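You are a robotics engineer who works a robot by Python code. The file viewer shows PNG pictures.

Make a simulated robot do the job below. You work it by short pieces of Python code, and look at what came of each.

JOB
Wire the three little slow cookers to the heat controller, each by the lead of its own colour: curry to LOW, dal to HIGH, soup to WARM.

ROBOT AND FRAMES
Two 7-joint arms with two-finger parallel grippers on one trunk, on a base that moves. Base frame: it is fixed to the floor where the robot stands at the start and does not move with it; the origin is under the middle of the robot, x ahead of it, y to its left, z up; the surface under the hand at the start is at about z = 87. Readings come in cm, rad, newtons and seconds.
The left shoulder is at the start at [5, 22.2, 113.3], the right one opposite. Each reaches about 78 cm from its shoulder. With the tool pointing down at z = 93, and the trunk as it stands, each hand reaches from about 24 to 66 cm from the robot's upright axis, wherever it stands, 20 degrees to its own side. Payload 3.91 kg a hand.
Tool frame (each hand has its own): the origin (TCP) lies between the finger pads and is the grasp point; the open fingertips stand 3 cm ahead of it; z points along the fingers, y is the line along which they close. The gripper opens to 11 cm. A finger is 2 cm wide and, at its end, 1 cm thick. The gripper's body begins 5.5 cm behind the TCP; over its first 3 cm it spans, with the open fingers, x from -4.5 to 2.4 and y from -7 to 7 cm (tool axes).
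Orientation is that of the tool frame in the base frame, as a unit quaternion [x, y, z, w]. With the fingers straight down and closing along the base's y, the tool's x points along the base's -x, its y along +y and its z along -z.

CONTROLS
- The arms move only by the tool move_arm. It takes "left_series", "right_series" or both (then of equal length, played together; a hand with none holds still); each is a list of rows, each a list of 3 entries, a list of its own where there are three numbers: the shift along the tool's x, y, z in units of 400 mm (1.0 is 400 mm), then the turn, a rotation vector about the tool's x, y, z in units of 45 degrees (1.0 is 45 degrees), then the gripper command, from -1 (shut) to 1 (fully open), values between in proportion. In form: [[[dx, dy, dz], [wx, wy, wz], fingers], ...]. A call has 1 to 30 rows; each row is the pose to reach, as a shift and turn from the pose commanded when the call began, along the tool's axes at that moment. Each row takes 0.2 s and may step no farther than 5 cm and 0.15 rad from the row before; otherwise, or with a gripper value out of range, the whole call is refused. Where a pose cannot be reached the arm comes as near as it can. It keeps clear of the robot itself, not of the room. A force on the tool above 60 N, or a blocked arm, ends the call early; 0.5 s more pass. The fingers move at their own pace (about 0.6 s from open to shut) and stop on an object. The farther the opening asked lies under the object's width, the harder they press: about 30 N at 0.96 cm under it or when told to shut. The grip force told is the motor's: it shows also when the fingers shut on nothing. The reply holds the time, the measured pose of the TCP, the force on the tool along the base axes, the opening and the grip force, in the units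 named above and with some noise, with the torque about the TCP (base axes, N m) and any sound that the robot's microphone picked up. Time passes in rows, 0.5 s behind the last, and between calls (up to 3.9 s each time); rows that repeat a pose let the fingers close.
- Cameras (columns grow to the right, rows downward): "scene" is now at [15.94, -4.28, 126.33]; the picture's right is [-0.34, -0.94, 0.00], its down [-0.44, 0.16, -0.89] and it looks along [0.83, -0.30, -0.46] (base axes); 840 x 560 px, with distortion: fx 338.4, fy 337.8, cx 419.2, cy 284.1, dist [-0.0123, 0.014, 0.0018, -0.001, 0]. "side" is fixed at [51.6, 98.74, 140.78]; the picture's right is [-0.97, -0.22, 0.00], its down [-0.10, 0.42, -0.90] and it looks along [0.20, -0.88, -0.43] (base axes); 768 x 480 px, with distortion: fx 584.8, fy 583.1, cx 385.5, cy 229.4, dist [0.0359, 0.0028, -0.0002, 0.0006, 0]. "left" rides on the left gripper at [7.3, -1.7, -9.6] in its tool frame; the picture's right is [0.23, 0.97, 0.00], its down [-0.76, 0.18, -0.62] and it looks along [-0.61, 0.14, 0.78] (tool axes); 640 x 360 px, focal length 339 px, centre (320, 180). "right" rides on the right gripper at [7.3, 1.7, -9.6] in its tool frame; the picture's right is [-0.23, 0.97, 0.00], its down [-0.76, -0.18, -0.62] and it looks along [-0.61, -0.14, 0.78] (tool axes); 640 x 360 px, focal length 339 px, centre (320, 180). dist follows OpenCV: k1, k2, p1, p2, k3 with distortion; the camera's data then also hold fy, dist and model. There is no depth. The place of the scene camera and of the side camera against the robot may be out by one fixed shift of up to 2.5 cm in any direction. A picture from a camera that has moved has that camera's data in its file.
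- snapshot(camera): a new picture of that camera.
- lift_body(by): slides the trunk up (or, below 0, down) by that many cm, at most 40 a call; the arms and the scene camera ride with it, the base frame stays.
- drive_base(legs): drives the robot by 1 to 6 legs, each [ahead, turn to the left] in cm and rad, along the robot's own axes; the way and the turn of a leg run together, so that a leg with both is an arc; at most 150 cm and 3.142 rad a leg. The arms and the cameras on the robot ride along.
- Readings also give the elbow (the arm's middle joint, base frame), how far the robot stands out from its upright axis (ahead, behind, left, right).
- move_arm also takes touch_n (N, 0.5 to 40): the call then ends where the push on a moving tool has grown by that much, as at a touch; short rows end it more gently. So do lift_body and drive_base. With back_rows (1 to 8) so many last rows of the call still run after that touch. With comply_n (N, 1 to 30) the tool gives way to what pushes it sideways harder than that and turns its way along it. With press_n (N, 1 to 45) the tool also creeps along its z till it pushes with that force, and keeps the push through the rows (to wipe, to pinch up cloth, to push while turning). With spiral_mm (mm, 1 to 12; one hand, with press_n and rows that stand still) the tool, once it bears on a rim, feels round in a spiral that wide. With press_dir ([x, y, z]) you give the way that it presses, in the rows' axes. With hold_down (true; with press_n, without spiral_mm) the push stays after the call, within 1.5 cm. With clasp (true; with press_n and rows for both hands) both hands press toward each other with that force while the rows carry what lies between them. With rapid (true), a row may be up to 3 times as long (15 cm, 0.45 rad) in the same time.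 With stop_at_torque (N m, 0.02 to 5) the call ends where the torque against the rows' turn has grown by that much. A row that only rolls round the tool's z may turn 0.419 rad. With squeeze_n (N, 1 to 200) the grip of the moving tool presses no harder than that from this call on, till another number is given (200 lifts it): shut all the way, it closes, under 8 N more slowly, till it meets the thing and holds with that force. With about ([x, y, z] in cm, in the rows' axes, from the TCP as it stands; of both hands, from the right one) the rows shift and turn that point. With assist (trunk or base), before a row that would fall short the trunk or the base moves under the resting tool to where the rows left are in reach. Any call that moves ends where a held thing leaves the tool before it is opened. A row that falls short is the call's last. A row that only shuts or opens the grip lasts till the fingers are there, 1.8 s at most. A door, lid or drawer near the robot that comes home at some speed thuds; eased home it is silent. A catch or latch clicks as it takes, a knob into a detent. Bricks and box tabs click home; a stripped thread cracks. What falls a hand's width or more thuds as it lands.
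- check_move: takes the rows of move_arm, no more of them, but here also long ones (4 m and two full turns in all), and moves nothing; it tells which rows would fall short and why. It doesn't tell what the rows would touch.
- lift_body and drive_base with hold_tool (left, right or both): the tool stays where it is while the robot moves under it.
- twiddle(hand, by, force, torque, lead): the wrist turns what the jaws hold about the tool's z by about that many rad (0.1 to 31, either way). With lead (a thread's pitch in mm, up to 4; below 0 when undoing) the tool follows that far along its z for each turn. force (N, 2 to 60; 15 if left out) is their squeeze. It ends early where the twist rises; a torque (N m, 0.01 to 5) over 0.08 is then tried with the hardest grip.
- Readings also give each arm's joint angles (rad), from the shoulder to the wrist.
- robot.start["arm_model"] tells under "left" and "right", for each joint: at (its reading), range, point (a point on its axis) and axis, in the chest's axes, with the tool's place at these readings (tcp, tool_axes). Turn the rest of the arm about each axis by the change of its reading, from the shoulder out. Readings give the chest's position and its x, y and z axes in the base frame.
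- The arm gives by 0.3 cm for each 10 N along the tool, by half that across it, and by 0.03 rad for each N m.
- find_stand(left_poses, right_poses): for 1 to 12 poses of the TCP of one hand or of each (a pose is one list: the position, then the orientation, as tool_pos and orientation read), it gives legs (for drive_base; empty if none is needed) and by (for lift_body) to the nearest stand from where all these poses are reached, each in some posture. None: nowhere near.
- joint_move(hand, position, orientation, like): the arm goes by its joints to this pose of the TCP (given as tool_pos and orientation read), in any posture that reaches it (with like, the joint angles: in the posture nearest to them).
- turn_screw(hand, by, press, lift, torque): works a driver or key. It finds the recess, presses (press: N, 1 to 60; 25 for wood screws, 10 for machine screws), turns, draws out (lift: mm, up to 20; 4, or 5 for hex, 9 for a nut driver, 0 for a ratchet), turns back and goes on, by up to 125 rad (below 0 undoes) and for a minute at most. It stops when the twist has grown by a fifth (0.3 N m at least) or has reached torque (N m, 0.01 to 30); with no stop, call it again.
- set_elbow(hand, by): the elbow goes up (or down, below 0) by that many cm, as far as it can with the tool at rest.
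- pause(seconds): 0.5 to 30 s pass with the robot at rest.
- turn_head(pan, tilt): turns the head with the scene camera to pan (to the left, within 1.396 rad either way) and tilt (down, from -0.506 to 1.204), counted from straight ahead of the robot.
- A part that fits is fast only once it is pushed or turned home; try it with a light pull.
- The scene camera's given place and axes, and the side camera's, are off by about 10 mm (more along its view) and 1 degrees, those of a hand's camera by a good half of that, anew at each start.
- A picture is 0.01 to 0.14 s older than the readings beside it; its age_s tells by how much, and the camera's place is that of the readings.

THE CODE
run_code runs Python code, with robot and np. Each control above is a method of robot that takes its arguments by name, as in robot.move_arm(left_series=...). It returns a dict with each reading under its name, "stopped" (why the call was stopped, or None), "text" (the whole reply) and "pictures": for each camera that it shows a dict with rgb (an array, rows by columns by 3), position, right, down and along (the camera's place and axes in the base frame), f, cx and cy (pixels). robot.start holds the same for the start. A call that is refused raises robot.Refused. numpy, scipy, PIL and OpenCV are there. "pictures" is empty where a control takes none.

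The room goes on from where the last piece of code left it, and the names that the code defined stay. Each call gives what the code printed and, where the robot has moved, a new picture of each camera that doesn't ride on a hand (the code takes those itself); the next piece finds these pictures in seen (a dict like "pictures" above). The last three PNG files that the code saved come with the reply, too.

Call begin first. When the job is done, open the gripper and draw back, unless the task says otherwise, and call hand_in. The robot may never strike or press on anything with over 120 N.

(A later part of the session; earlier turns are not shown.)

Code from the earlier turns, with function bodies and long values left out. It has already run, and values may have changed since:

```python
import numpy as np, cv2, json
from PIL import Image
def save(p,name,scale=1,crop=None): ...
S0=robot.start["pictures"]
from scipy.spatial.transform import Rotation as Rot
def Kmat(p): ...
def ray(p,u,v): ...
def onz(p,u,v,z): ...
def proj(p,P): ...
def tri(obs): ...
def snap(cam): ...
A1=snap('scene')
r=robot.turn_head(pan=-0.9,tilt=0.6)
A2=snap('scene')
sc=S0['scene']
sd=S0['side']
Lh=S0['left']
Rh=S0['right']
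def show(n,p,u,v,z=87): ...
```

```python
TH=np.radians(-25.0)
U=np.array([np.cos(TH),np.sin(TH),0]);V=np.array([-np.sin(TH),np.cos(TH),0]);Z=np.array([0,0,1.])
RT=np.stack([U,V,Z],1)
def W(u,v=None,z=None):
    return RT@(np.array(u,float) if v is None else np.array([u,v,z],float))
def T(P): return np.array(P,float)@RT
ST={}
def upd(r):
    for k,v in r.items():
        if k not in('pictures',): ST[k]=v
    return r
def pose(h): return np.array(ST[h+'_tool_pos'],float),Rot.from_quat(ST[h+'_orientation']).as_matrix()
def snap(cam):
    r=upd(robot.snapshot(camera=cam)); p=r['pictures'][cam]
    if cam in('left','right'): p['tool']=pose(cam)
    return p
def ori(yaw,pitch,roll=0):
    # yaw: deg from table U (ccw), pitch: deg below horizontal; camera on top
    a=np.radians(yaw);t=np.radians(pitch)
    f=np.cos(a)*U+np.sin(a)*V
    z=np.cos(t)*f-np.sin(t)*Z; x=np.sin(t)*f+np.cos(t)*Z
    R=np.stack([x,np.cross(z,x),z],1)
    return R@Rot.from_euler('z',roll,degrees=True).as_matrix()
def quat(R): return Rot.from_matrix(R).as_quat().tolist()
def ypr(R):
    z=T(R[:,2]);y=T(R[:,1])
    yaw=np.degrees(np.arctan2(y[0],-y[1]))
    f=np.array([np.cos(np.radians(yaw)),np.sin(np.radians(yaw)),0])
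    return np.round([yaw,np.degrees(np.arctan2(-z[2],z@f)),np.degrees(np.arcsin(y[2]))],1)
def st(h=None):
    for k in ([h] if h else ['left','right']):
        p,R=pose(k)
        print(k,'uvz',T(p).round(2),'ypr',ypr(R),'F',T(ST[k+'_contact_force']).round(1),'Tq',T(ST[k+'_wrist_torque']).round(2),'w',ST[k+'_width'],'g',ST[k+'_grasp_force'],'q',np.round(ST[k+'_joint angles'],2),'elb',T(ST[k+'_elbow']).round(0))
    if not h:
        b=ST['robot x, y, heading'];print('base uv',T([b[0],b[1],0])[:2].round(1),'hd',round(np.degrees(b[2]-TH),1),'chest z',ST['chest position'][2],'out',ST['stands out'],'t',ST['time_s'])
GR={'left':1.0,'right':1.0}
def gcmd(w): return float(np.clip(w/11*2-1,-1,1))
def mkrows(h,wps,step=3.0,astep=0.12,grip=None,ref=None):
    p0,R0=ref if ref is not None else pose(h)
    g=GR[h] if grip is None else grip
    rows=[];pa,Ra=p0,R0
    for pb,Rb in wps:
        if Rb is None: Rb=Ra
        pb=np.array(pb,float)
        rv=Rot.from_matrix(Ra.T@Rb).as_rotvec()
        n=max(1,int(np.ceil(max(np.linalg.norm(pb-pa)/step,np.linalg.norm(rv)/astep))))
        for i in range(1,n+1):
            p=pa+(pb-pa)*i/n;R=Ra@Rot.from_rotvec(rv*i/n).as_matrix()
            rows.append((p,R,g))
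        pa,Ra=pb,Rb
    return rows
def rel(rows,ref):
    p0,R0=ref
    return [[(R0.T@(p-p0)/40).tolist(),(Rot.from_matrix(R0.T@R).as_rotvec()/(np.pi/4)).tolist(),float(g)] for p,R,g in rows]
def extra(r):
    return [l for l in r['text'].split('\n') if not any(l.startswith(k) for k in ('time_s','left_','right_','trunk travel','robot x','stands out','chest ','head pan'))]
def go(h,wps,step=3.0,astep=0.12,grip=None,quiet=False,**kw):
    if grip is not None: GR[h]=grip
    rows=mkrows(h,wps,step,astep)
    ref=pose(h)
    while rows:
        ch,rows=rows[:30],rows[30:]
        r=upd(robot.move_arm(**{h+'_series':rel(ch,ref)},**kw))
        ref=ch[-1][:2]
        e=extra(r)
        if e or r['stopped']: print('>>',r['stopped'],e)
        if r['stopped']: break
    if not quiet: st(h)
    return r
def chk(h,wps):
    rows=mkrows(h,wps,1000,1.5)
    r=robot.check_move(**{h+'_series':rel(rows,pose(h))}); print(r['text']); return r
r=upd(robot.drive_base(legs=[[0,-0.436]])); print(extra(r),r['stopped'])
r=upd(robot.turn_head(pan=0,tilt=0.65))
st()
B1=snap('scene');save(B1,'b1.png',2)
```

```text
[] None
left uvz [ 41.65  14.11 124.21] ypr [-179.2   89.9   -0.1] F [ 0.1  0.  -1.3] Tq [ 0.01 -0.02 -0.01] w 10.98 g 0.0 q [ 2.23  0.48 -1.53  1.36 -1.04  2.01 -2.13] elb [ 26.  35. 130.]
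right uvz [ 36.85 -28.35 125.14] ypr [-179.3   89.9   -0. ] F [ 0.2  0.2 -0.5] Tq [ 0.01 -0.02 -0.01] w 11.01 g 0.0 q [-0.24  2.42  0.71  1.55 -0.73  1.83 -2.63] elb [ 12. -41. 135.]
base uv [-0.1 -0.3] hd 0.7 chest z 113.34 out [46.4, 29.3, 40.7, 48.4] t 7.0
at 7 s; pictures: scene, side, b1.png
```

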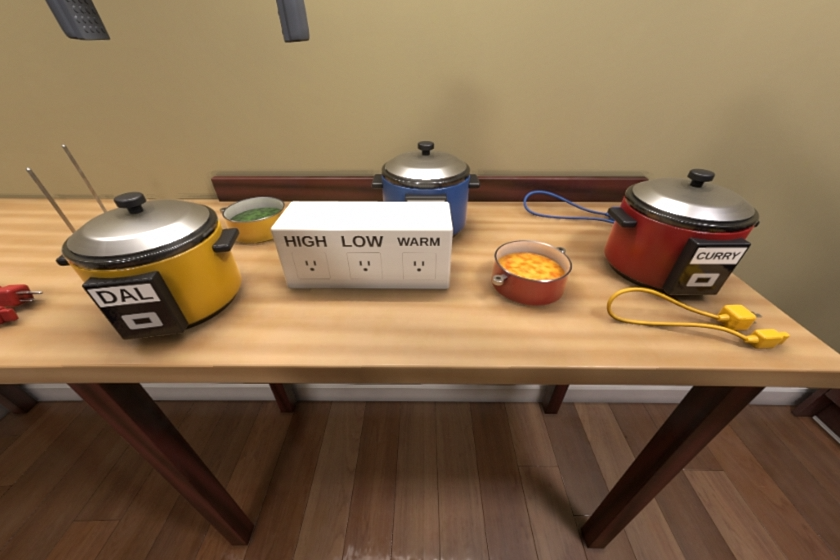

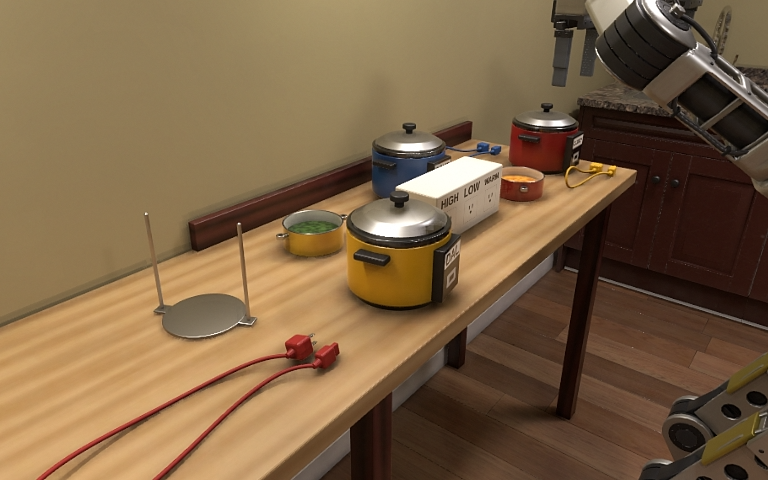

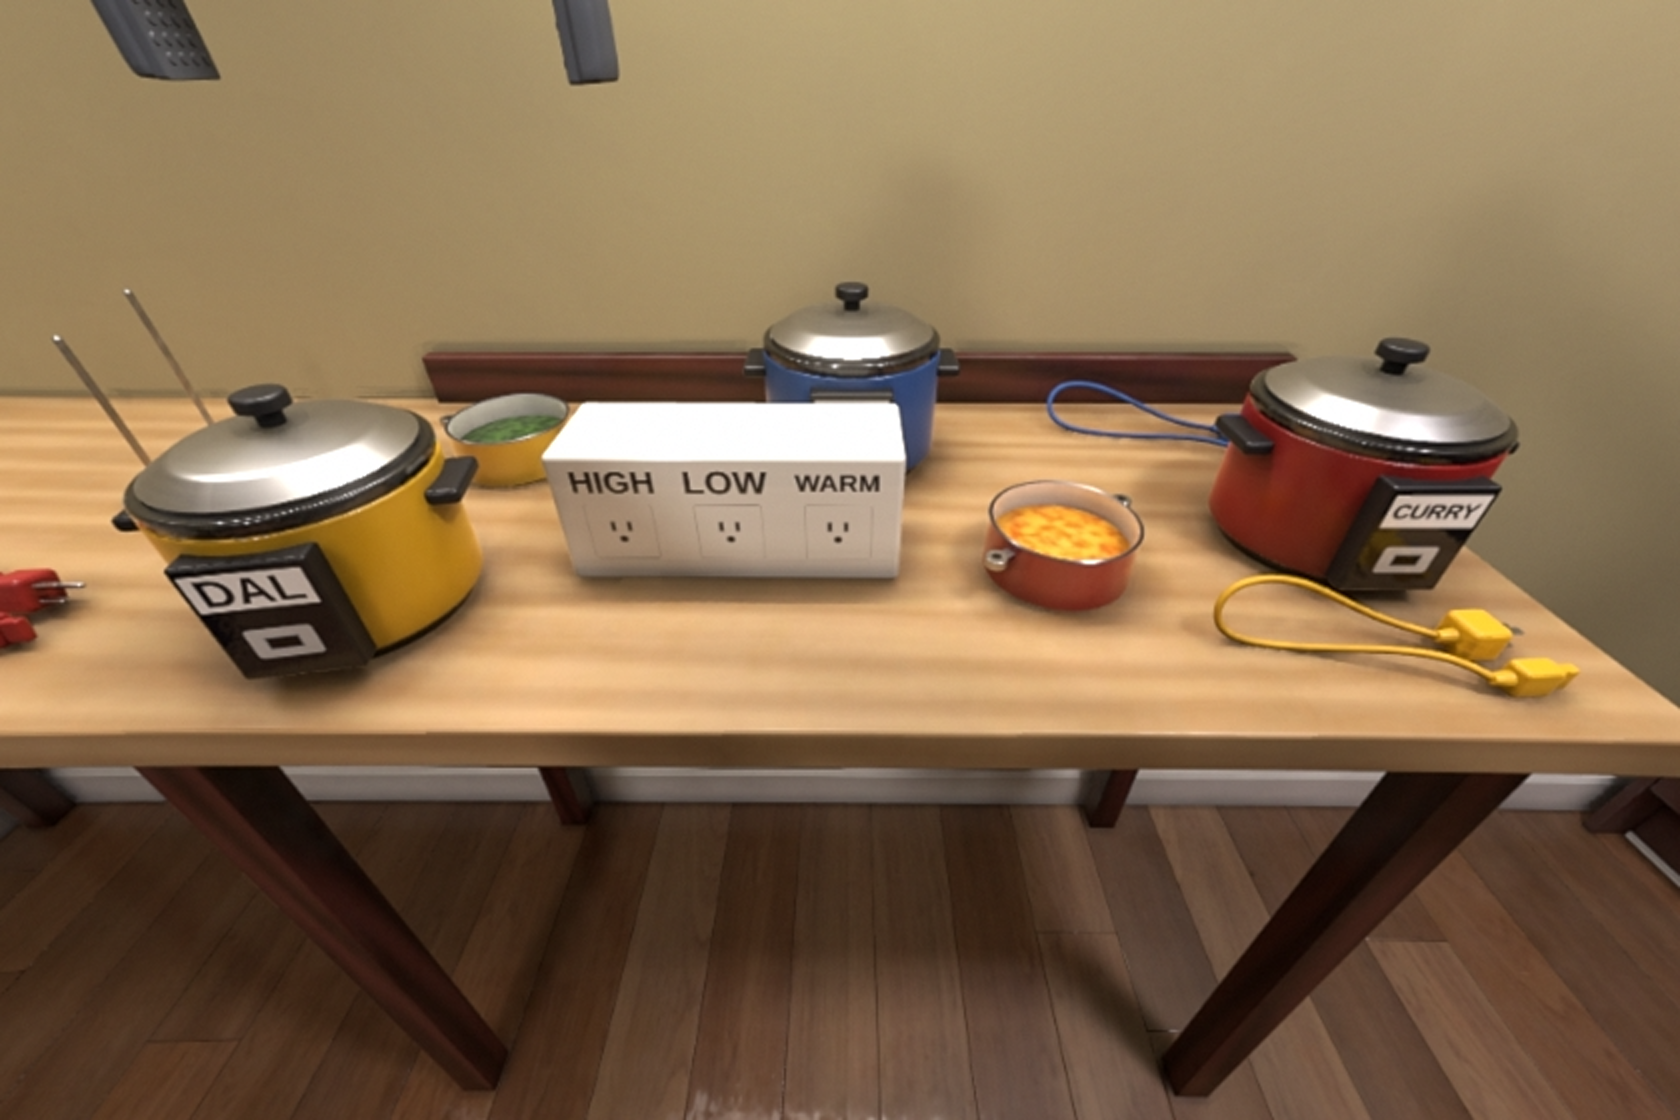

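```python
from scipy.optimize import least_squares
AM=robot.start['arm_model']
def chest(base=None):
    if base is None:
        return np.array(ST['chest position'],float),Rot.from_euler('z',ST['robot x, y, heading'][2]).as_matrix()
    u,v,hd,z=base
    return W(u,v,z),Rot.from_euler('z',TH+np.radians(hd)).as_matrix()
def fk(h,q,base=None,pts=False):
    m=AM[h];R=np.eye(3);t=np.zeros(3);P=[]
    for i in range(7):
        a=np.array(m['axis'][i]);a=a/np.linalg.norm(a);c=np.array(m['point'][i])
        P.append(R@c+t)
        Ri=Rot.from_rotvec(a*(q[i]-m['at'][i])).as_matrix()
        t=R@(c-Ri@c)+t;R=R@Ri
    cp,cR=chest(base)
    p=cR@(R@np.array(m['tcp'])+t)+cp;Rt=cR@R@np.array(m['tool_axes']).T
    if pts: return p,Rt,np.array([cR@x+cp for x in P])
    return p,Rt
def ik(h,p,R,q0,base=None,wm=0.0):
    rg=np.array(AM[h]['range']);mid=rg.mean(1);hw=(rg[:,1]-rg[:,0])/2
    def f(q):
        a,B=fk(h,q,base)
        return np.r_[a-p,30*Rot.from_matrix(B.T@R).as_rotvec(),0.15*((q-mid)/hw)**3,0.02*(q-q0)]
    s=least_squares(f,np.clip(q0,rg[:,0]+.03,rg[:,1]-.03),bounds=(rg[:,0]+.02,rg[:,1]-.02),max_nfev=60)
    return s.x,np.linalg.norm(s.fun[:6]),np.min(np.minimum(s.x-rg[:,0],rg[:,1]-s.x))
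def iks(h,p,R,base=None,n=12,show=True):
    rg=np.array(AM[h]['range']);out=[];rs=np.random.RandomState(0)
    for i in range(n):
        q0=np.array(ST[h+'_joint angles']) if i==0 else rs.uniform(rg[:,0],rg[:,1])
        q,e,m=ik(h,p,R,q0,base)
        if e<0.3 and not any(np.abs(q-o[0]).max()<0.4 for o in out): out.append((q,e,m))
    if show:
        for q,e,m in out: print(' q',q.round(2),'margin %.2f'%m,'elbow',T(fk(h,q,base,True)[2][3]).round(0))
        if not out: print(' none')
    return out
for h in('left','right'):
    p,R=fk(h,ST[h+'_joint angles']);print(p-pose(h)[0],Rot.from_matrix(R.T@pose(h)[1]).as_rotvec())
for h,s in(('left',1),('right',-1)):
    print(h);iks(h,W(45,s*25,115),ori(0,50))
    print(h,'low');iks(h,W(52,s*10,93),ori(0,45))
```

```text
[-0.229  0.013  0.064] [ 0.003  0.002 -0.   ]
[ 0.002 -0.027  0.088] [0.    0.001 0.002]
left
 q [ 2.05  1.1  -1.52  2.1  -1.73  1.49  0.99] margin 0.41 elbow [ 18.  48. 120.]
 q [-0.39  2.19  0.78  2.1  -1.51  1.09  1.01] margin 0.38 elbow [ 13.  46. 130.]
 q [ 2.02  1.1  -1.48  2.1   1.41 -1.5  -2.15] margin 0.41 elbow [ 18.  48. 120.]
 q [-0.42  2.17  0.82  2.1   1.61 -1.12 -2.13] margin 0.39 elbow [ 13.  46. 129.]
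left low
 q [ 1.54  0.58 -1.76  1.93 -2.48  1.28  1.55] margin 0.38 elbow [ 30.  37. 112.]
 q [ 0.39 -0.23 -0.27  1.93  2.84  1.59  0.16] margin 0.02 elbow [18. 15. 87.]
 q [ 1.38  0.59 -1.59  1.93  0.6  -1.36 -1.7 ] margin 0.59 elbow [ 30.  37. 108.]
 q [ 0.87  0.46 -0.98  1.93  0.32 -1.58 -2.13] margin 0.43 elbow [26. 34. 96.]
right
 q [-0.35  2.17  0.74  2.12 -1.52  1.11  1.02] margin 0.39 elbow [ 13. -46. 130.]
 q [ 2.02  1.13 -1.48  2.12  1.41 -1.52 -2.14] margin 0.39 elbow [ 19. -48. 120.]
 q [-0.38  2.15  0.79  2.12  1.61 -1.13 -2.12] margin 0.39 elbow [ 13. -46. 129.]
right low
 q [ 1.24  0.61 -1.42  1.95 -2.6   1.44  1.35] margin 0.26 elbow [ 30. -37. 105.]
 q [ 0.38 -0.21 -0.26  1.95  2.84  1.6   0.17] margin 0.02 elbow [ 18. -15.  87.]
 q [ 1.38  0.62 -1.59  1.95  0.6  -1.37 -1.69] margin 0.56 elbow [ 30. -38. 109.]
 q [ 0.81  0.45 -0.91  1.95  0.29 -1.6  -2.17] margin 0.40 elbow [ 26. -34.  95.]
at 7 s; pictures: none, as the robot has not moved
```

```python
def jm(h,p,R,like=None):
    kw={} if like is None else {'like':[float(x) for x in like]}
    r=upd(robot.joint_move(hand=h,position=[float(x) for x in p],orientation=quat(R),**kw))
    print('>>',r['stopped'],extra(r));st(h);return r
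for h,s in(('left',1),('right',-1)):
    p=W(48,s*25,120);R=ori(0,45)
    q,e,m=ik(h,p,R,np.array([2.02,1.1,-1.48,2.1,1.41,-1.5,-2.15]));print(q,e,m)
    try: jm(h,p,R,q)
    except robot.Refused as ex: print('refused',ex)
st()
```

```text
[ 2.093  1.02  -1.487  1.951  1.396 -1.484 -2.218] 0.0003572743430239983 0.522867841108595
>> None []
left uvz [ 47.97  24.97 119.95] ypr [ 0.  45.  -0.1] F [-0.1 -0.2  0.9] Tq [0.   0.02 0.01] w 10.98 g 0.1 q [ 2.18  1.02 -1.59  1.96  1.43 -1.44 -2.21] elb [ 19.  47. 123.]
[ 2.102  1.05  -1.484  1.97   1.397 -1.504 -2.211] 0.00036909962526542506 0.503403989535705
>> None []
right uvz [ 47.89 -24.95 120.07] ypr [ 0.  45.2  0.3] F [-0.4 -0.5  0. ] Tq [-0.   -0.01  0.02] w 11.01 g 0.0 q [ 2.16  1.05 -1.56  1.97  1.42 -1.48 -2.21] elb [ 19. -47. 123.]
left uvz [ 47.99  24.99 119.98] ypr [ 0.  45.  -0.1] F [ 0.   0.  -0.3] Tq [-0.02 -0.01  0.  ] w 10.98 g 0.1 q [ 2.16  1.02 -1.57  1.96  1.42 -1.45 -2.21] elb [ 19.  47. 123.]
right uvz [ 47.89 -24.95 120.07] ypr [ 0.  45.2  0.3] F [-0.4 -0.5  0. ] Tq [-0.   -0.01  0.02] w 11.01 g 0.0 q [ 2.16  1.05 -1.56  1.97  1.42 -1.48 -2.21] elb [ 19. -47. 123.]
base uv [-0.1 -0.3] hd 0.7 chest z 113.29 out [51.1, 29.3, 52.8, 53.2] t 18.2
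at 18 s; pictures: scene, side
```

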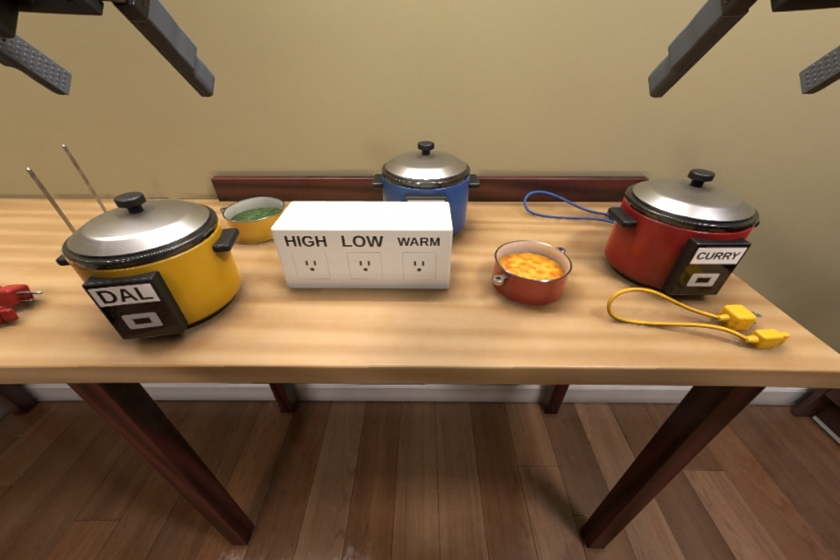

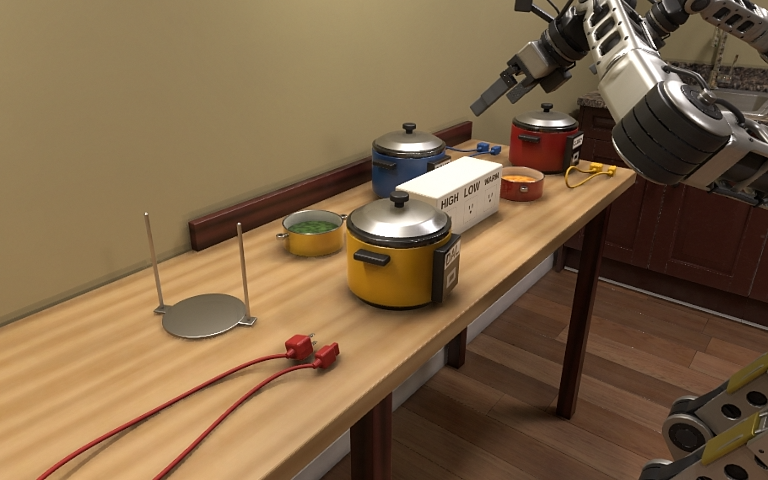

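```python
r=upd(robot.drive_base(legs=[[10,0]])); print(extra(r),r['stopped']); st()
go('right',[(W(68,-10,113),ori(30,35))])
C1=snap('right');save(C1,'c1.png',2)
go('right',[(W(72,-1,113),ori(10,40))])
C2=snap('right');save(C2,'c2.png',2)
```

```text
[] None
left uvz [ 58.11  25.22 119.95] ypr [ 0.3 45.  -0.1] F [-0.1 -0.6  0. ] Tq [ 0.    0.   -0.06] w 10.98 g 0.0 q [ 2.16  1.02 -1.57  1.96  1.42 -1.45 -2.21] elb [ 29.  47. 123.]
right uvz [ 58.05 -24.96 119.96] ypr [ 0.3 45.1  0. ] F [-0.2 -0.3 -0.8] Tq [-0.01  0.03 -0.02] w 11.01 g 0.1 q [ 2.16  1.05 -1.56  1.97  1.42 -1.47 -2.21] elb [ 29. -47. 122.]
base uv [9.9 0. ] hd 0.8 chest z 113.24 out [51.2, 29.3, 52.7, 53.3] t 19.6
>> None ["right joints allow a turn about the tool's z of: [6.283, -0.524]"]
right uvz [ 68.26 -10.01 113.17] ypr [30.  35.2  0.1] F [-0.7  0.3 -0.1] Tq [0.   0.   0.03] w 11.01 g 0.0 q [ 1.85  0.76 -1.59  1.74  1.28 -0.88 -2.51] elb [ 38. -41. 119.]
>> None ["right joints allow a turn about the tool's z of: [5.934, -1.047]"]
right uvz [ 71.95  -0.95 112.9 ] ypr [ 9.7 39.7 -0.1] F [-0.9 -0.1 -0.1] Tq [ 0.01 -0.    0.03] w 11.01 g 0.1 q [ 1.89  0.29 -1.65  1.39  1.12 -1.15 -2.06] elb [ 43. -28. 123.]
at 23 s; pictures: scene, side, c1.png, c2.png
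```

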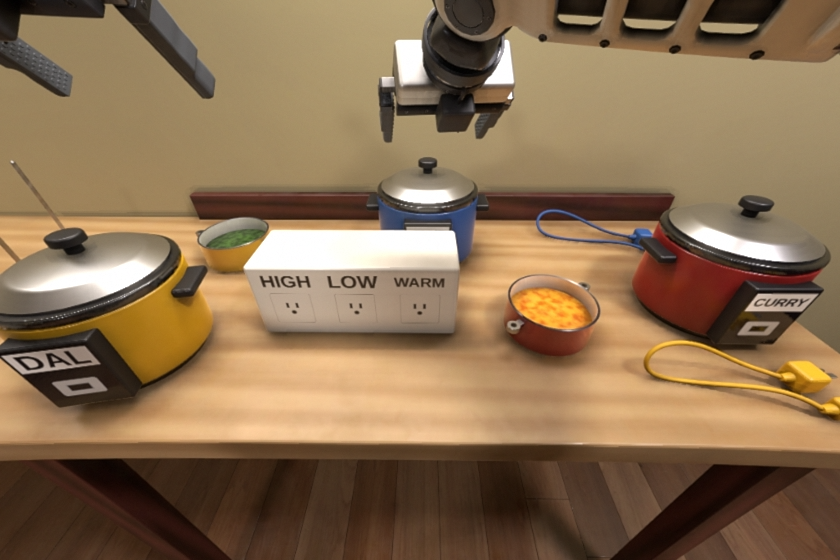

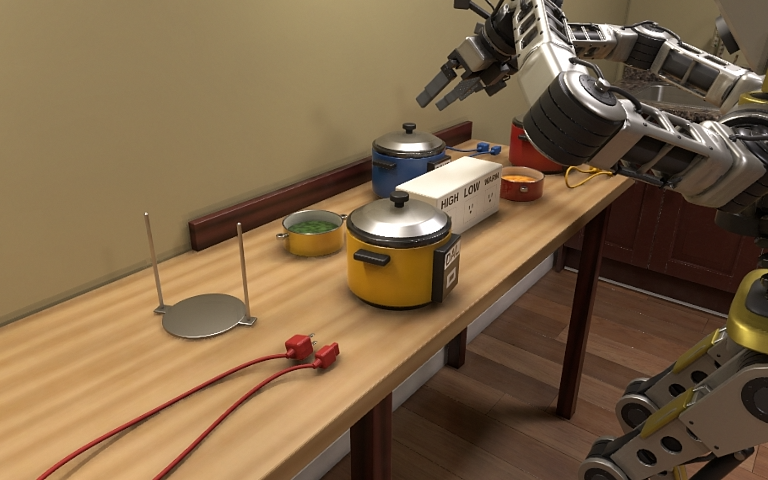

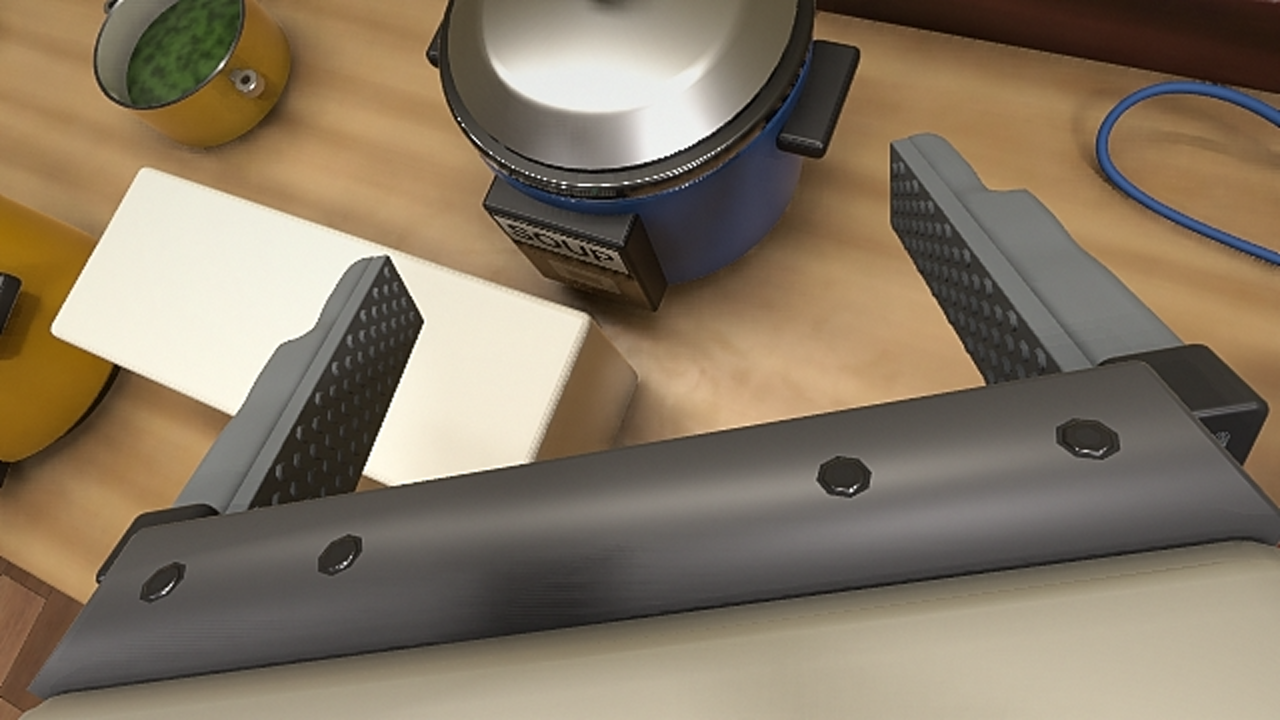

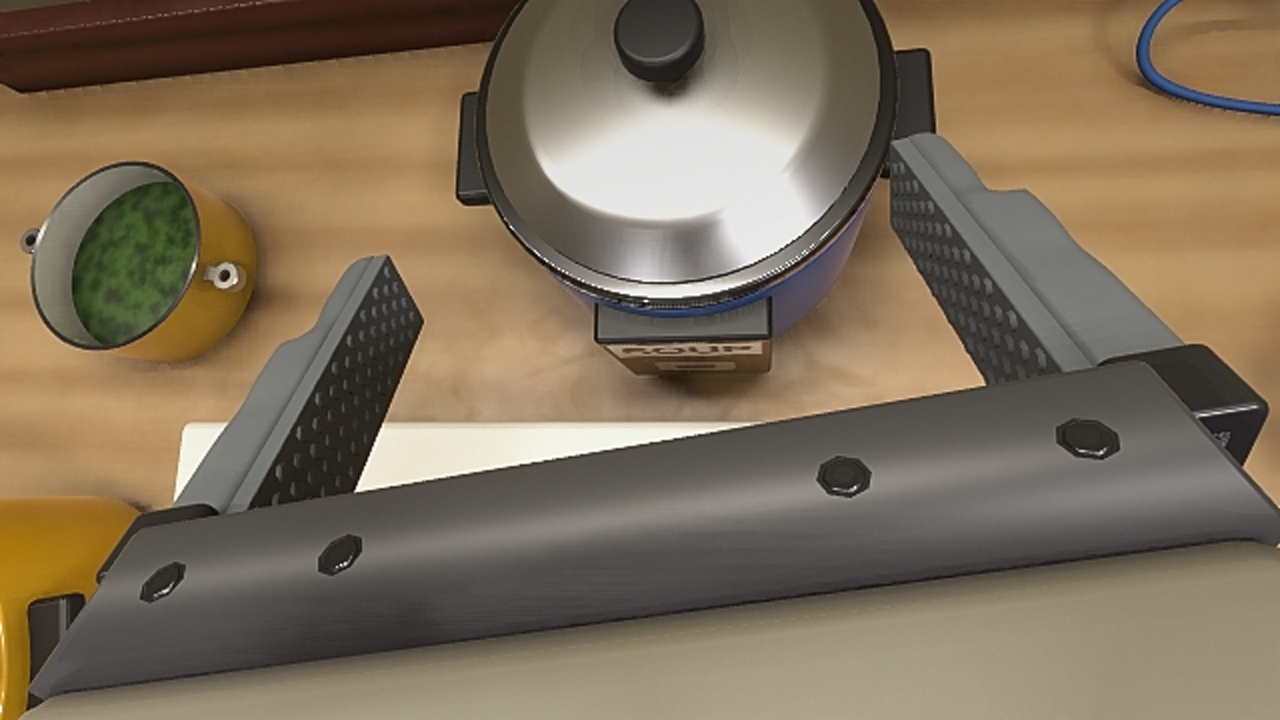

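```python
def t2(obs):
    P,e=tri([(p,u/2,v/2) for p,u,v in obs]);return T(P).round(2),e
print('panel TL',t2([(C1,484,205),(C2,596,343)]))
print('panel TR',t2([(C1,622,247),(C2,770,340)]))
print('panel BR',t2([(C1,657,311),(C2,770,372)]))
print('ctrl BL',t2([(C1,143,167),(C2,185,424)]))
print('handle R back',t2([(C1,858,46),(C2,930,49)]))
def CAM(h):
    s=1 if h=='right' else -1
    p=S0[h];P,R=np.array(robot.start[h+'_tool_pos']),Rot.from_quat(robot.start[h+'_orientation']).as_matrix()
    return R.T@(p['position']-P),R.T@np.stack([p['right'],p['down'],p['along']],1)
for h in('left','right'): print(CAM(h))
for p in (C1,C2):
    P,R=p['tool'];print(R.T@(p['position']-P),(R.T@np.stack([p['right'],p['down'],p['along']],1)).ravel())
def lookpose(h,target,R,dist,px=(320,90)):
    c,Rc=CAM(h);d=Rc@np.array([(px[0]-320)/338.6,(px[1]-180)/338.6,1]);d/=np.linalg.norm(d)
    return target-R@(c+d*dist),R
go('right',[(W(58,-25,120),ori(0,45))])
r=upd(robot.drive_base(legs=[[-14,0]]));st()
for h in('left','right'):
    s=1 if h=='left' else -1
    for yaw,pitch,roll,d in[(0,20,0,26),(-s*30,15,0,26),(s*15,30,0,24),(-s*10,20,25,26),(-s*10,20,-25,26),(-s*15,10,0,20),(0,35,0,33)]:
        p,R=lookpose(h,W(61.3,9.6,91.5),ori(yaw,pitch,roll),d)
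        q,e,m=ik(h,p,R,np.array(ST[h+'_joint angles']))
        print(h,yaw,pitch,roll,T(p).round(1),q.round(2),round(e,2),round(m,2),T(fk(h,q,None,True)[2][3]).round(0))
```

```text
panel TL (array([75.22,  3.72, 98.36]), [0.06, 0.06])
panel TR (array([75.26, -3.26, 98.28]), [0.06, 0.06])
panel BR (array([75.47, -3.32, 89.56]), [0.09, 0.09])
ctrl BL (array([71.6 , 21.64, 99.37]), [0.18, 0.18])
handle R back (array([87.1 , -9.73, 98.55]), [0.05, 0.05])
(array([ 7.183, -1.656, -9.77 ]), array([[ 0.229, -0.761, -0.607],
       [ 0.973,  0.18 ,  0.142],
       [ 0.002, -0.623,  0.782]]))
(array([ 7.3 ,  1.7 , -9.51]), array([[-0.227, -0.762, -0.607],
       [ 0.974, -0.177, -0.141],
       [-0.   , -0.623,  0.782]]))
[ 7.063  1.607 -9.691] [-0.227 -0.763 -0.605  0.974 -0.178 -0.142  0.    -0.622  0.783]
[ 7.242  1.584 -9.627] [-0.226 -0.762 -0.607  0.974 -0.175 -0.143  0.003 -0.623  0.782]
>> None ["right joints allow a turn about the tool's z of: [5.236, -0.698]"]
right uvz [ 58.24 -24.94 119.77] ypr [ 0.2 45.  -0.2] F [ 0.5 -0.6  0. ] Tq [ 0.02  0.05 -0.01] w 11.01 g 0.1 q [ 2.12  1.06 -1.52  1.97  1.4  -1.48 -2.21] elb [ 29. -47. 122.]
left uvz [ 44.08  25.03 119.92] ypr [ 0.1 45.  -0.1] F [ 0.5  0.9 -1. ] Tq [ 0.    0.   -0.01] w 10.98 g 0.0 q [ 2.16  1.02 -1.57  1.96  1.42 -1.45 -2.21] elb [ 15.  47. 123.]
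right uvz [ 44.34 -25.12 119.87] ypr [ 0.1 45.  -0.1] F [-0.2  0.1  0.2] Tq [-0.   -0.02  0.02] w 11.01 g 0.1 q [ 2.12  1.05 -1.52  1.97  1.4  -1.48 -2.21] elb [ 16. -47. 122.]
base uv [-3.7 -0.2] hd 0.6 chest z 113.25 out [51.1, 29.3, 52.8, 53.4] t 26.9
left 0 20 0 [49.1 10.3 99.1] [ 1.23  0.63 -1.47  2.06  0.07 -1.43 -1.66] 0.0 0.45 [ 25.  38. 105.]
left -30 15 0 [50.6 16.6 98. ] [ 1.21  1.06 -1.49  1.98  0.07 -0.41 -1.82] 0.0 0.53 [ 16.  47. 108.]
left 15 30 0 [52.   7.7 99.5] [ 1.63  0.35 -1.77  1.77  0.55 -1.55 -1.36] 0.0 0.45 [ 29.  31. 114.]
left -10 20 25 [49.2 11.1 99.1] [ 1.38  0.76 -1.64  2.1   0.12 -1.16 -2.05] 0.0 0.42 [ 23.  42. 109.]
left -10 20 -25 [49.4 13.6 98.6] [ 1.06  0.82 -1.28  2.1   0.1  -1.11 -1.43] 0.0 0.41 [ 20.  43. 103.]
left -15 10 0 [53.3 11.9 93.6] [ 0.95  0.74 -1.35  1.85 -0.32 -0.81 -1.63] 0.0 0.66 [ 20.  41. 100.]
left 0 35 0 [ 47.8  10.9 107.9] [ 1.83  0.65 -1.66  2.05  0.83 -1.39 -1.65] 0.0 0.46 [ 25.  39. 119.]
right 0 20 0 [48.8  8.9 99.1] [ 1.37 -0.   -1.62  1.6   0.15 -1.6  -1.51] 0.0 0.4 [ 30. -20. 107.]
right 30 15 0 [50.3  2.5 98. ] [ 1.21  0.5  -1.5   1.87  0.   -0.87 -1.78] 0.0 0.64 [ 27. -35. 104.]
right -15 30 0 [51.7 11.7 99.5] [ 1.52 -0.27 -1.66  1.13  0.52 -1.61 -1.44] 0.0 0.13 [ 29. -12. 112.]
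right 10 20 25 [49.2  5.6 98.6] [ 1.17  0.21 -1.43  1.78  0.01 -1.42 -1.33] 0.0 0.59 [ 29. -26. 102.]
right 10 20 -25 [48.9  8.  99.1] [ 1.45  0.13 -1.7   1.72  0.19 -1.42 -1.93] 0.0 0.53 [ 31. -24. 109.]
right 15 10 0 [53.   7.3 93.5] [ 1.02  0.18 -1.45  1.54 -0.35 -1.09 -1.66] 0.0 0.58 [ 27. -25.  98.]
right 0 35 0 [ 47.5   8.3 108. ] [ 1.91  0.01 -1.73  1.61  0.94 -1.47 -1.45] 0.0 0.41 [ 30. -20. 123.]
at 27 s; pictures: scene, side
```

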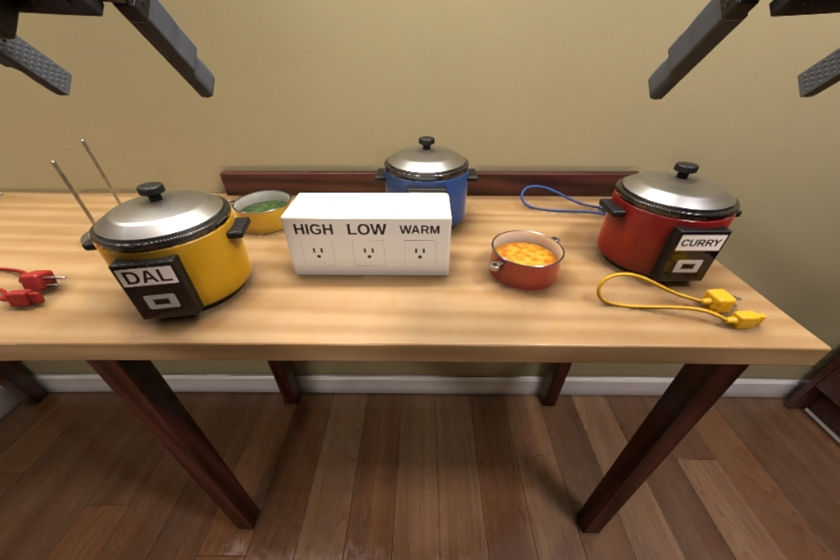

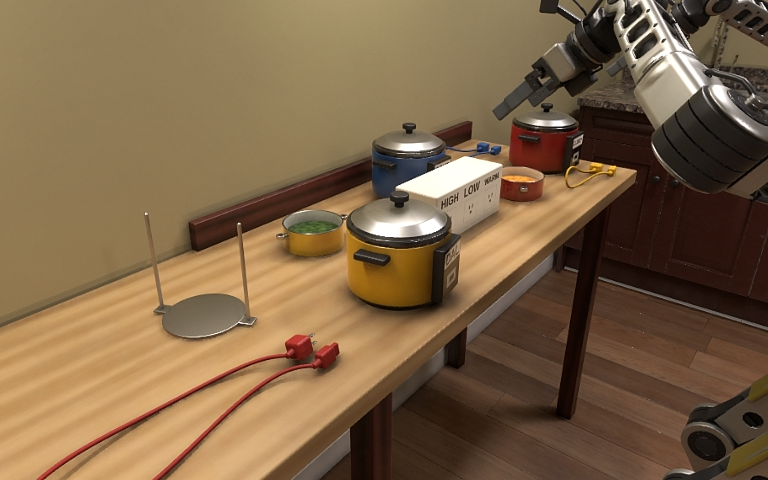

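```python
def extra(r):
    return [l for l in r['text'].split('\n') if not any(l.startswith(k) for k in ('time_s','left_','right_','trunk travel','robot x','stands out','chest ','head pan','left joints allow','right joints allow'))]
def sheet(ps,name,cols=2,scale=1,rows=None):
    ims=[(p['rgb'] if isinstance(p,dict) else p)[:rows] for p in ps]
    while len(ims)%cols: ims.append(np.zeros_like(ims[0]))
    save(np.vstack([np.hstack(ims[i:i+cols]) for i in range(0,len(ims),cols)]),name,scale)
CAL={'left':[],'right':[]}
for h in('right','left'):
    s=1 if h=='left' else -1
    for yaw,pitch,roll,d in[(0,35,0,33),(s*12,30,0,24),(0,20,0,26),(-s*10,20,25,26),(-s*30,15,0,26),(-s*15,12,0,20),(-s*10,20,-25,26),(-s*20,45,0,26)]:
        p,R=lookpose(h,W(61.3,9.6,91.5),ori(yaw,pitch,roll),d)
        r=go(h,[(p,R)],quiet=True)
        assert not r['stopped']
        robot.pause(seconds=0.5)
        CAL[h].append(snap(h))
    go(h,[(W(44,s*25,118),ori(0,45))])
    sheet(CAL[h],h+'_cal.png',2,1,260)
```

```text
right uvz [ 44.12 -25.15 118.07] ypr [ 0.3 44.9 -0.4] F [ 0.1 -0.5 -0.3] Tq [0.05 0.01 0.02] w 11.01 g 0.1 q [ 2.41  1.06 -1.92  2.02  1.46 -1.29 -2.16] elb [ 13. -47. 125.]
left uvz [ 44.23  24.86 118.17] ypr [-0.  45.2  0.1] F [ 0.1  0.6 -0.4] Tq [ 0.02  0.01 -0.02] w 10.98 g 0.1 q [ 2.42  1.01 -1.96  2.    1.47 -1.25 -2.15] elb [ 13.  47. 127.]
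at 64 s; pictures: scene, side, right_cal.png, left_cal.png
```

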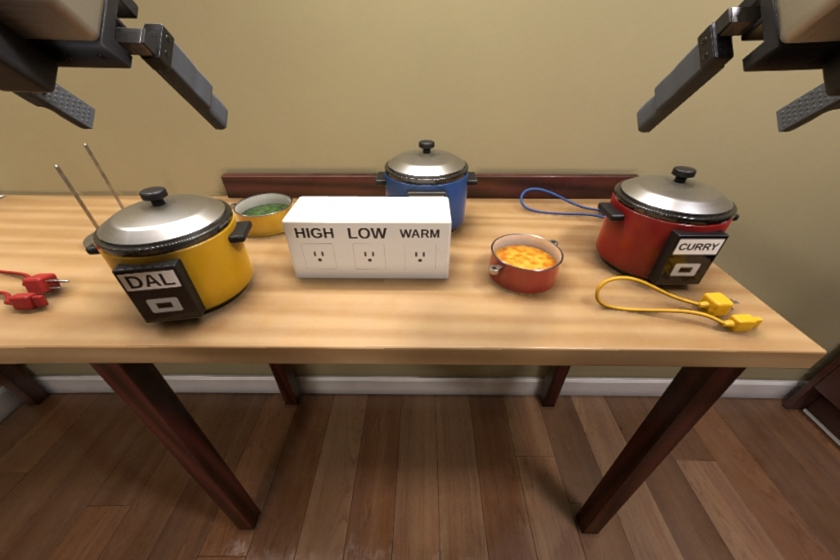

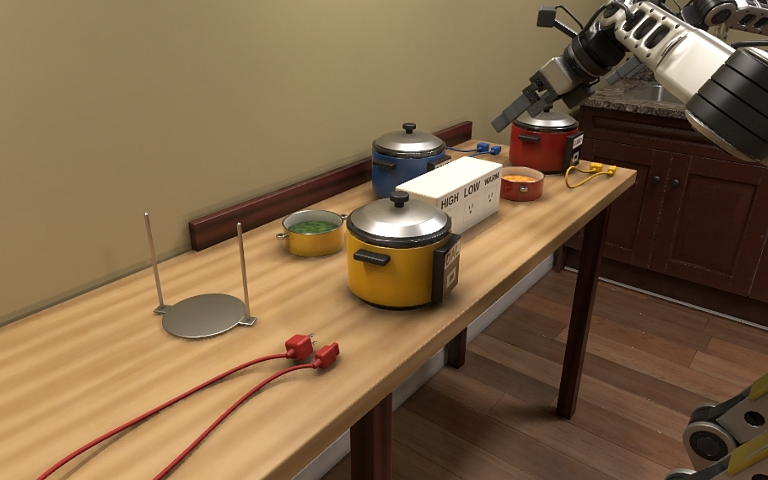

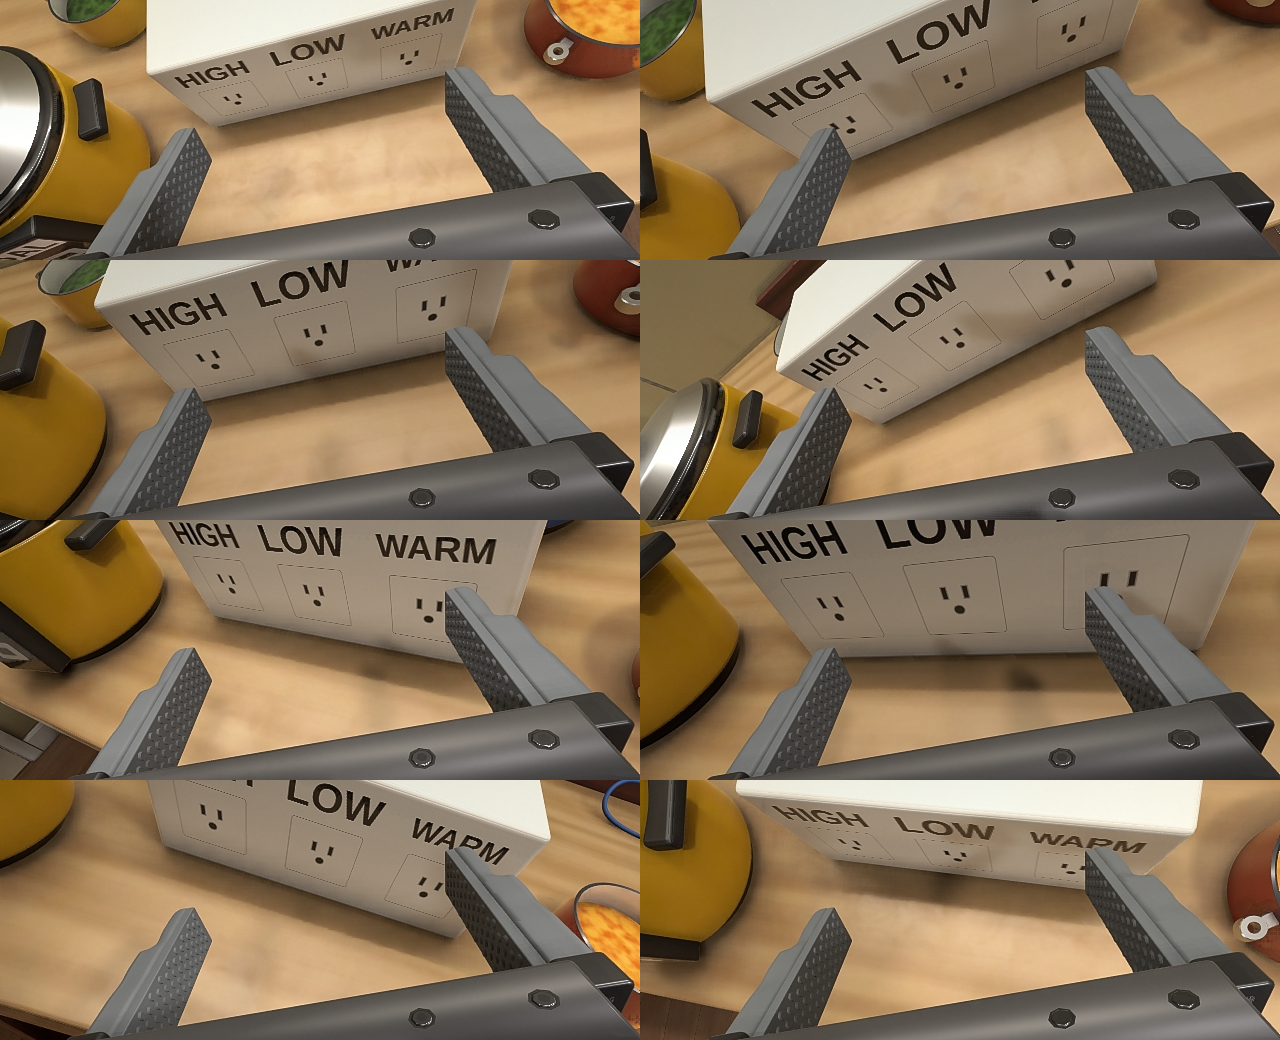

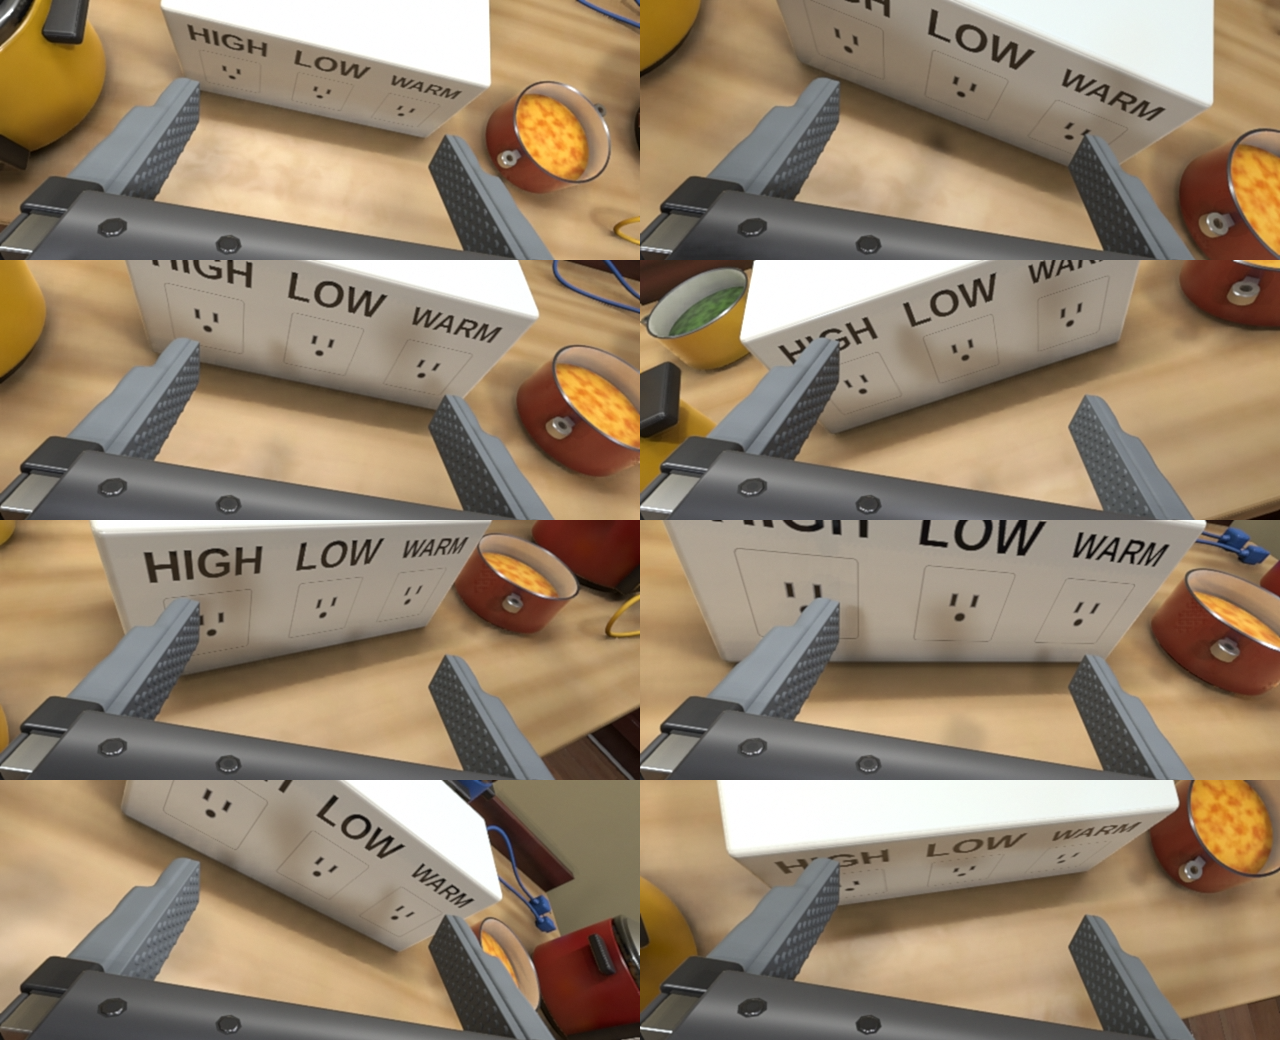

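```python
from scipy import ndimage as ndi
GM={'right':[[(237,103),(318,82),(409,61)],[(851,131),(958,85),(1071,35)],[(215,366),(319,343),(432,316)],[(882,389),(959,344),(1066,283)],[(231,591),(317,602),(428,619)],[(839,617),(959,609),None],[(212,824),(319,860),(423,894)],[(855,849),(957,860),(1070,872)]],
'left':[[(231,77),(320,96),(401,115)],[(848,48),(961,94),(1069,137)],[(207,328),(319,352),(421,376)],[(863,391),(964,357),(1070,322)],[(211,632),(323,615),(410,602)],[None,(959,617),(1081,621)],[(210,814),(319,873),(397,918)],[(855,888),(963,875),(1065,862)]]}
def blobs(p):
    g=p['rgb'].astype(float).mean(2)
    bg=cv2.GaussianBlur(cv2.morphologyEx(g,cv2.MORPH_CLOSE,np.ones((19,19))),(0,0),2)
    d=np.clip(1-g/bg,0,1)
    lab,n=ndi.label(d>0.3);out=[]
    for i,sl in enumerate(ndi.find_objects(lab)):
        m=lab==i+1
        if 4<=m.sum()<=220:
            m=ndi.binary_dilation(m);w=d*m
            c=ndi.center_of_mass(w);out.append((c[1],c[0]))
    return np.array(out)
OBS=[]
for h in GM:
    for i,gs in enumerate(GM[h]):
        p=CAL[h][i];b=blobs(p)
        for k,g in enumerate(gs):
            if g is None: continue
            g=np.array([g[0]%640,g[1]%260],float)
            j=np.linalg.norm(b-g,axis=1).argmin()
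            if np.linalg.norm(b[j]-g)>3: continue
            OBS.append((h,i,3*k,b[j]))
            o,d=ray(p,*b[j]);P=o+d*(61.3-o@U)/(d@U)
            for m,s in((1,1),(2,-1)):
                e=proj(p,P+V*0.635*s+Z*1.19);j2=np.linalg.norm(b-e,axis=1).argmin()
                if np.linalg.norm(b[j2]-e)<3: OBS.append((h,i,3*k+m,b[j2]))
print(len(OBS))
def campose(p,x,mode):
    Rc=np.stack([p['right'],p['down'],p['along']],1);c=np.array(p['position'],float)
    return c+Rc@x[:3],Rc@Rot.from_rotvec(x[3:6]).as_matrix()
def pts(x):
    u0,v0,z0,yaw,sp,bw,bh=x
    L=np.array([-np.sin(yaw),np.cos(yaw),0])
    return np.array([W(np.array([u0,v0,z0])+L*((1-k)*sp+s*bw)+Z*hh*bh) for k in range(3) for s,hh in((0,0),(1,1),(-1,1))])
def res(x,per=True):
    P=pts(x[14:21]);r=[]
    for h,i,k,uv in OBS:
        a=0 if h=='left' else 1
        c,Rc=campose(CAL[h][i],x[7*a:7*a+6],0)
        n=x[21+6*(8*a+i):27+6*(8*a+i)]
        c=c+n[:3];Rc=Rot.from_rotvec(n[3:]).as_matrix()@Rc
        q=Rc.T@(P[k]-c);f=338.6*(1+x[7*a+6])
        r+=[(q[0]/q[2]*f+319.5-uv[0])/0.3,(q[1]/q[2]*f+179.5-uv[1])/0.3]
    n=x[21:].reshape(-1,6)
    return np.r_[r,(n[:,:3]/0.08).ravel(),(n[:,3:]/0.002).ravel(),x[0:3]/0.5,x[7:10]/0.5,x[3:6]/0.012,x[10:13]/0.012,x[6]/0.005,x[13]/0.005]
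x0=np.zeros(21+96);x0[14:21]=[61.3,9.6,91.5,0,8.5,0.635,1.19]
sol=least_squares(res,x0,loss='soft_l1',f_scale=2);x=sol.x
sdv=np.sqrt(np.diag(np.linalg.inv(sol.jac.T@sol.jac)))
print('L',x[:7],sdv[:7]);print('R',x[7:14],sdv[7:14]);print('ctrl',x[14:21],sdv[14:21])
print('pix rms',0.3*np.sqrt(np.mean(sol.fun[:2*len(OBS)]**2)));print(x[21:].reshape(-1,6).std(0))
XC={'left':x[:7].copy(),'right':x[7:14].copy()};CT=x[14:21].copy()
```

```text
122
L [-0.267  0.453 -0.71   0.003  0.001  0.002 -0.   ] [0.125 0.141 0.222 0.004 0.003 0.004 0.004]
R [ 0.138  0.309 -0.356 -0.014 -0.002  0.007  0.001] [0.121 0.132 0.21  0.003 0.003 0.004 0.004]
ctrl [61.154  9.752 91.198  0.001  8.394  0.626  1.178] [0.091 0.08  0.095 0.004 0.066 0.006 0.011]
pix rms 0.05185041703184844
[0.033 0.038 0.044 0.001 0.001 0.   ]
at 64 s; pictures: none, as the robot has not moved
```

```python
def fix(p,h):
    if p.get('fixed'): return p
    p=dict(p);p['raw']={k:p[k] for k in('position','right','down','along')}
    c,Rc=campose(p,XC[h],0)
    p.update(position=c,right=Rc[:,0],down=Rc[:,1],along=Rc[:,2],f=338.6*(1+XC[h][6]),cx=319.5,cy=179.5,fixed=True,hand=h)
    return p
def snap(cam):
    r=upd(robot.snapshot(camera=cam)); p=r['pictures'][cam]
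    if cam in('left','right'):
        p['tool']=pose(cam);p=fix(p,cam)
    return p
NOM={}
for h in CAL:
    cs=[];Rs=[]
    for p in CAL[h]:
        P,R=p['tool'];cs.append(R.T@(p['position']-P));Rs.append(R.T@np.stack([p['right'],p['down'],p['along']],1))
    print(h,np.mean(cs,0),np.std(cs,0));Rm=Rot.from_matrix(Rs);print((Rm.mean().inv()*Rm).as_rotvec().std(0))
    NOM[h]=(np.array([7.3,1.7 if h=='right' else -1.7,-9.6]),Rm.mean().as_matrix())
def toolcam(h):
    c,Rc=NOM[h];p=dict(position=c,right=Rc[:,0],down=Rc[:,1],along=Rc[:,2]);return fix(p,h)
def crop(p,c,hw=40,s=8,marks=(),hh=None):
    hh=hh or hw
    x0,y0=int(round(c[0]))-hw,int(round(c[1]))-hh
    M=np.array([[s,0,-(x0)*s+(s-1)/2],[0,s,-(y0)*s+(s-1)/2]],float)
    im=cv2.warpAffine(p['rgb'],M,(2*hw*s,2*hh*s),flags=cv2.INTER_CUBIC)
    for m in marks:
        q=M@np.r_[m,1];cv2.drawMarker(im,(int(round(q[0])),int(round(q[1]))),(0,255,0),cv2.MARKER_CROSS,10,1)
    for k in range((x0+9)//10*10,x0+2*hw,10):
        X=int((k-x0)*s+(s-1)/2);cv2.line(im,(X,0),(X,6),(255,255,255),1);cv2.putText(im,str(k),(X-12,18),0,0.4,(0,255,255),1)
    for k in range((y0+9)//10*10,y0+2*hh,10):
        Y=int((k-y0)*s+(s-1)/2);cv2.line(im,(0,Y),(6,Y),(255,255,255),1);cv2.putText(im,str(k),(8,Y+4),0,0.4,(0,255,255),1)
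    return im
ims=[]
for h in CAL:
    tc=toolcam(h);print(h,tc['position'])
    for s in(-1,1):
        m=proj(tc,[[1,5.5*s,3],[-1,5.5*s,3],[1,5.5*s,0],[-1,5.5*s,0],[1,5.5*s,1.5],[-1,5.5*s,1.5]]);print(m[:2])
        ims.append(crop(CAL[h][0],m.mean(0),55,5,m))
sheet(ims,'fing.png')
```

```text
left [ 7.376 -1.718 -9.518] [0.069 0.046 0.066]
[0.002 0.001 0.002]
right [ 7.266  1.537 -9.758] [0.066 0.062 0.088]
[0.002 0.001 0.001]
left [  7.325  -1.98  -10.437]
[[200.084  78.478]
 [199.461 120.903]]
[[447.341 131.454]
 [428.805 166.034]]
right [  7.25    1.83  -10.071]
[[190.52  128.744]
 [209.99  163.927]]
[[445.033  72.293]
 [445.209 116.044]]
at 64 s; pictures: fing.png
```

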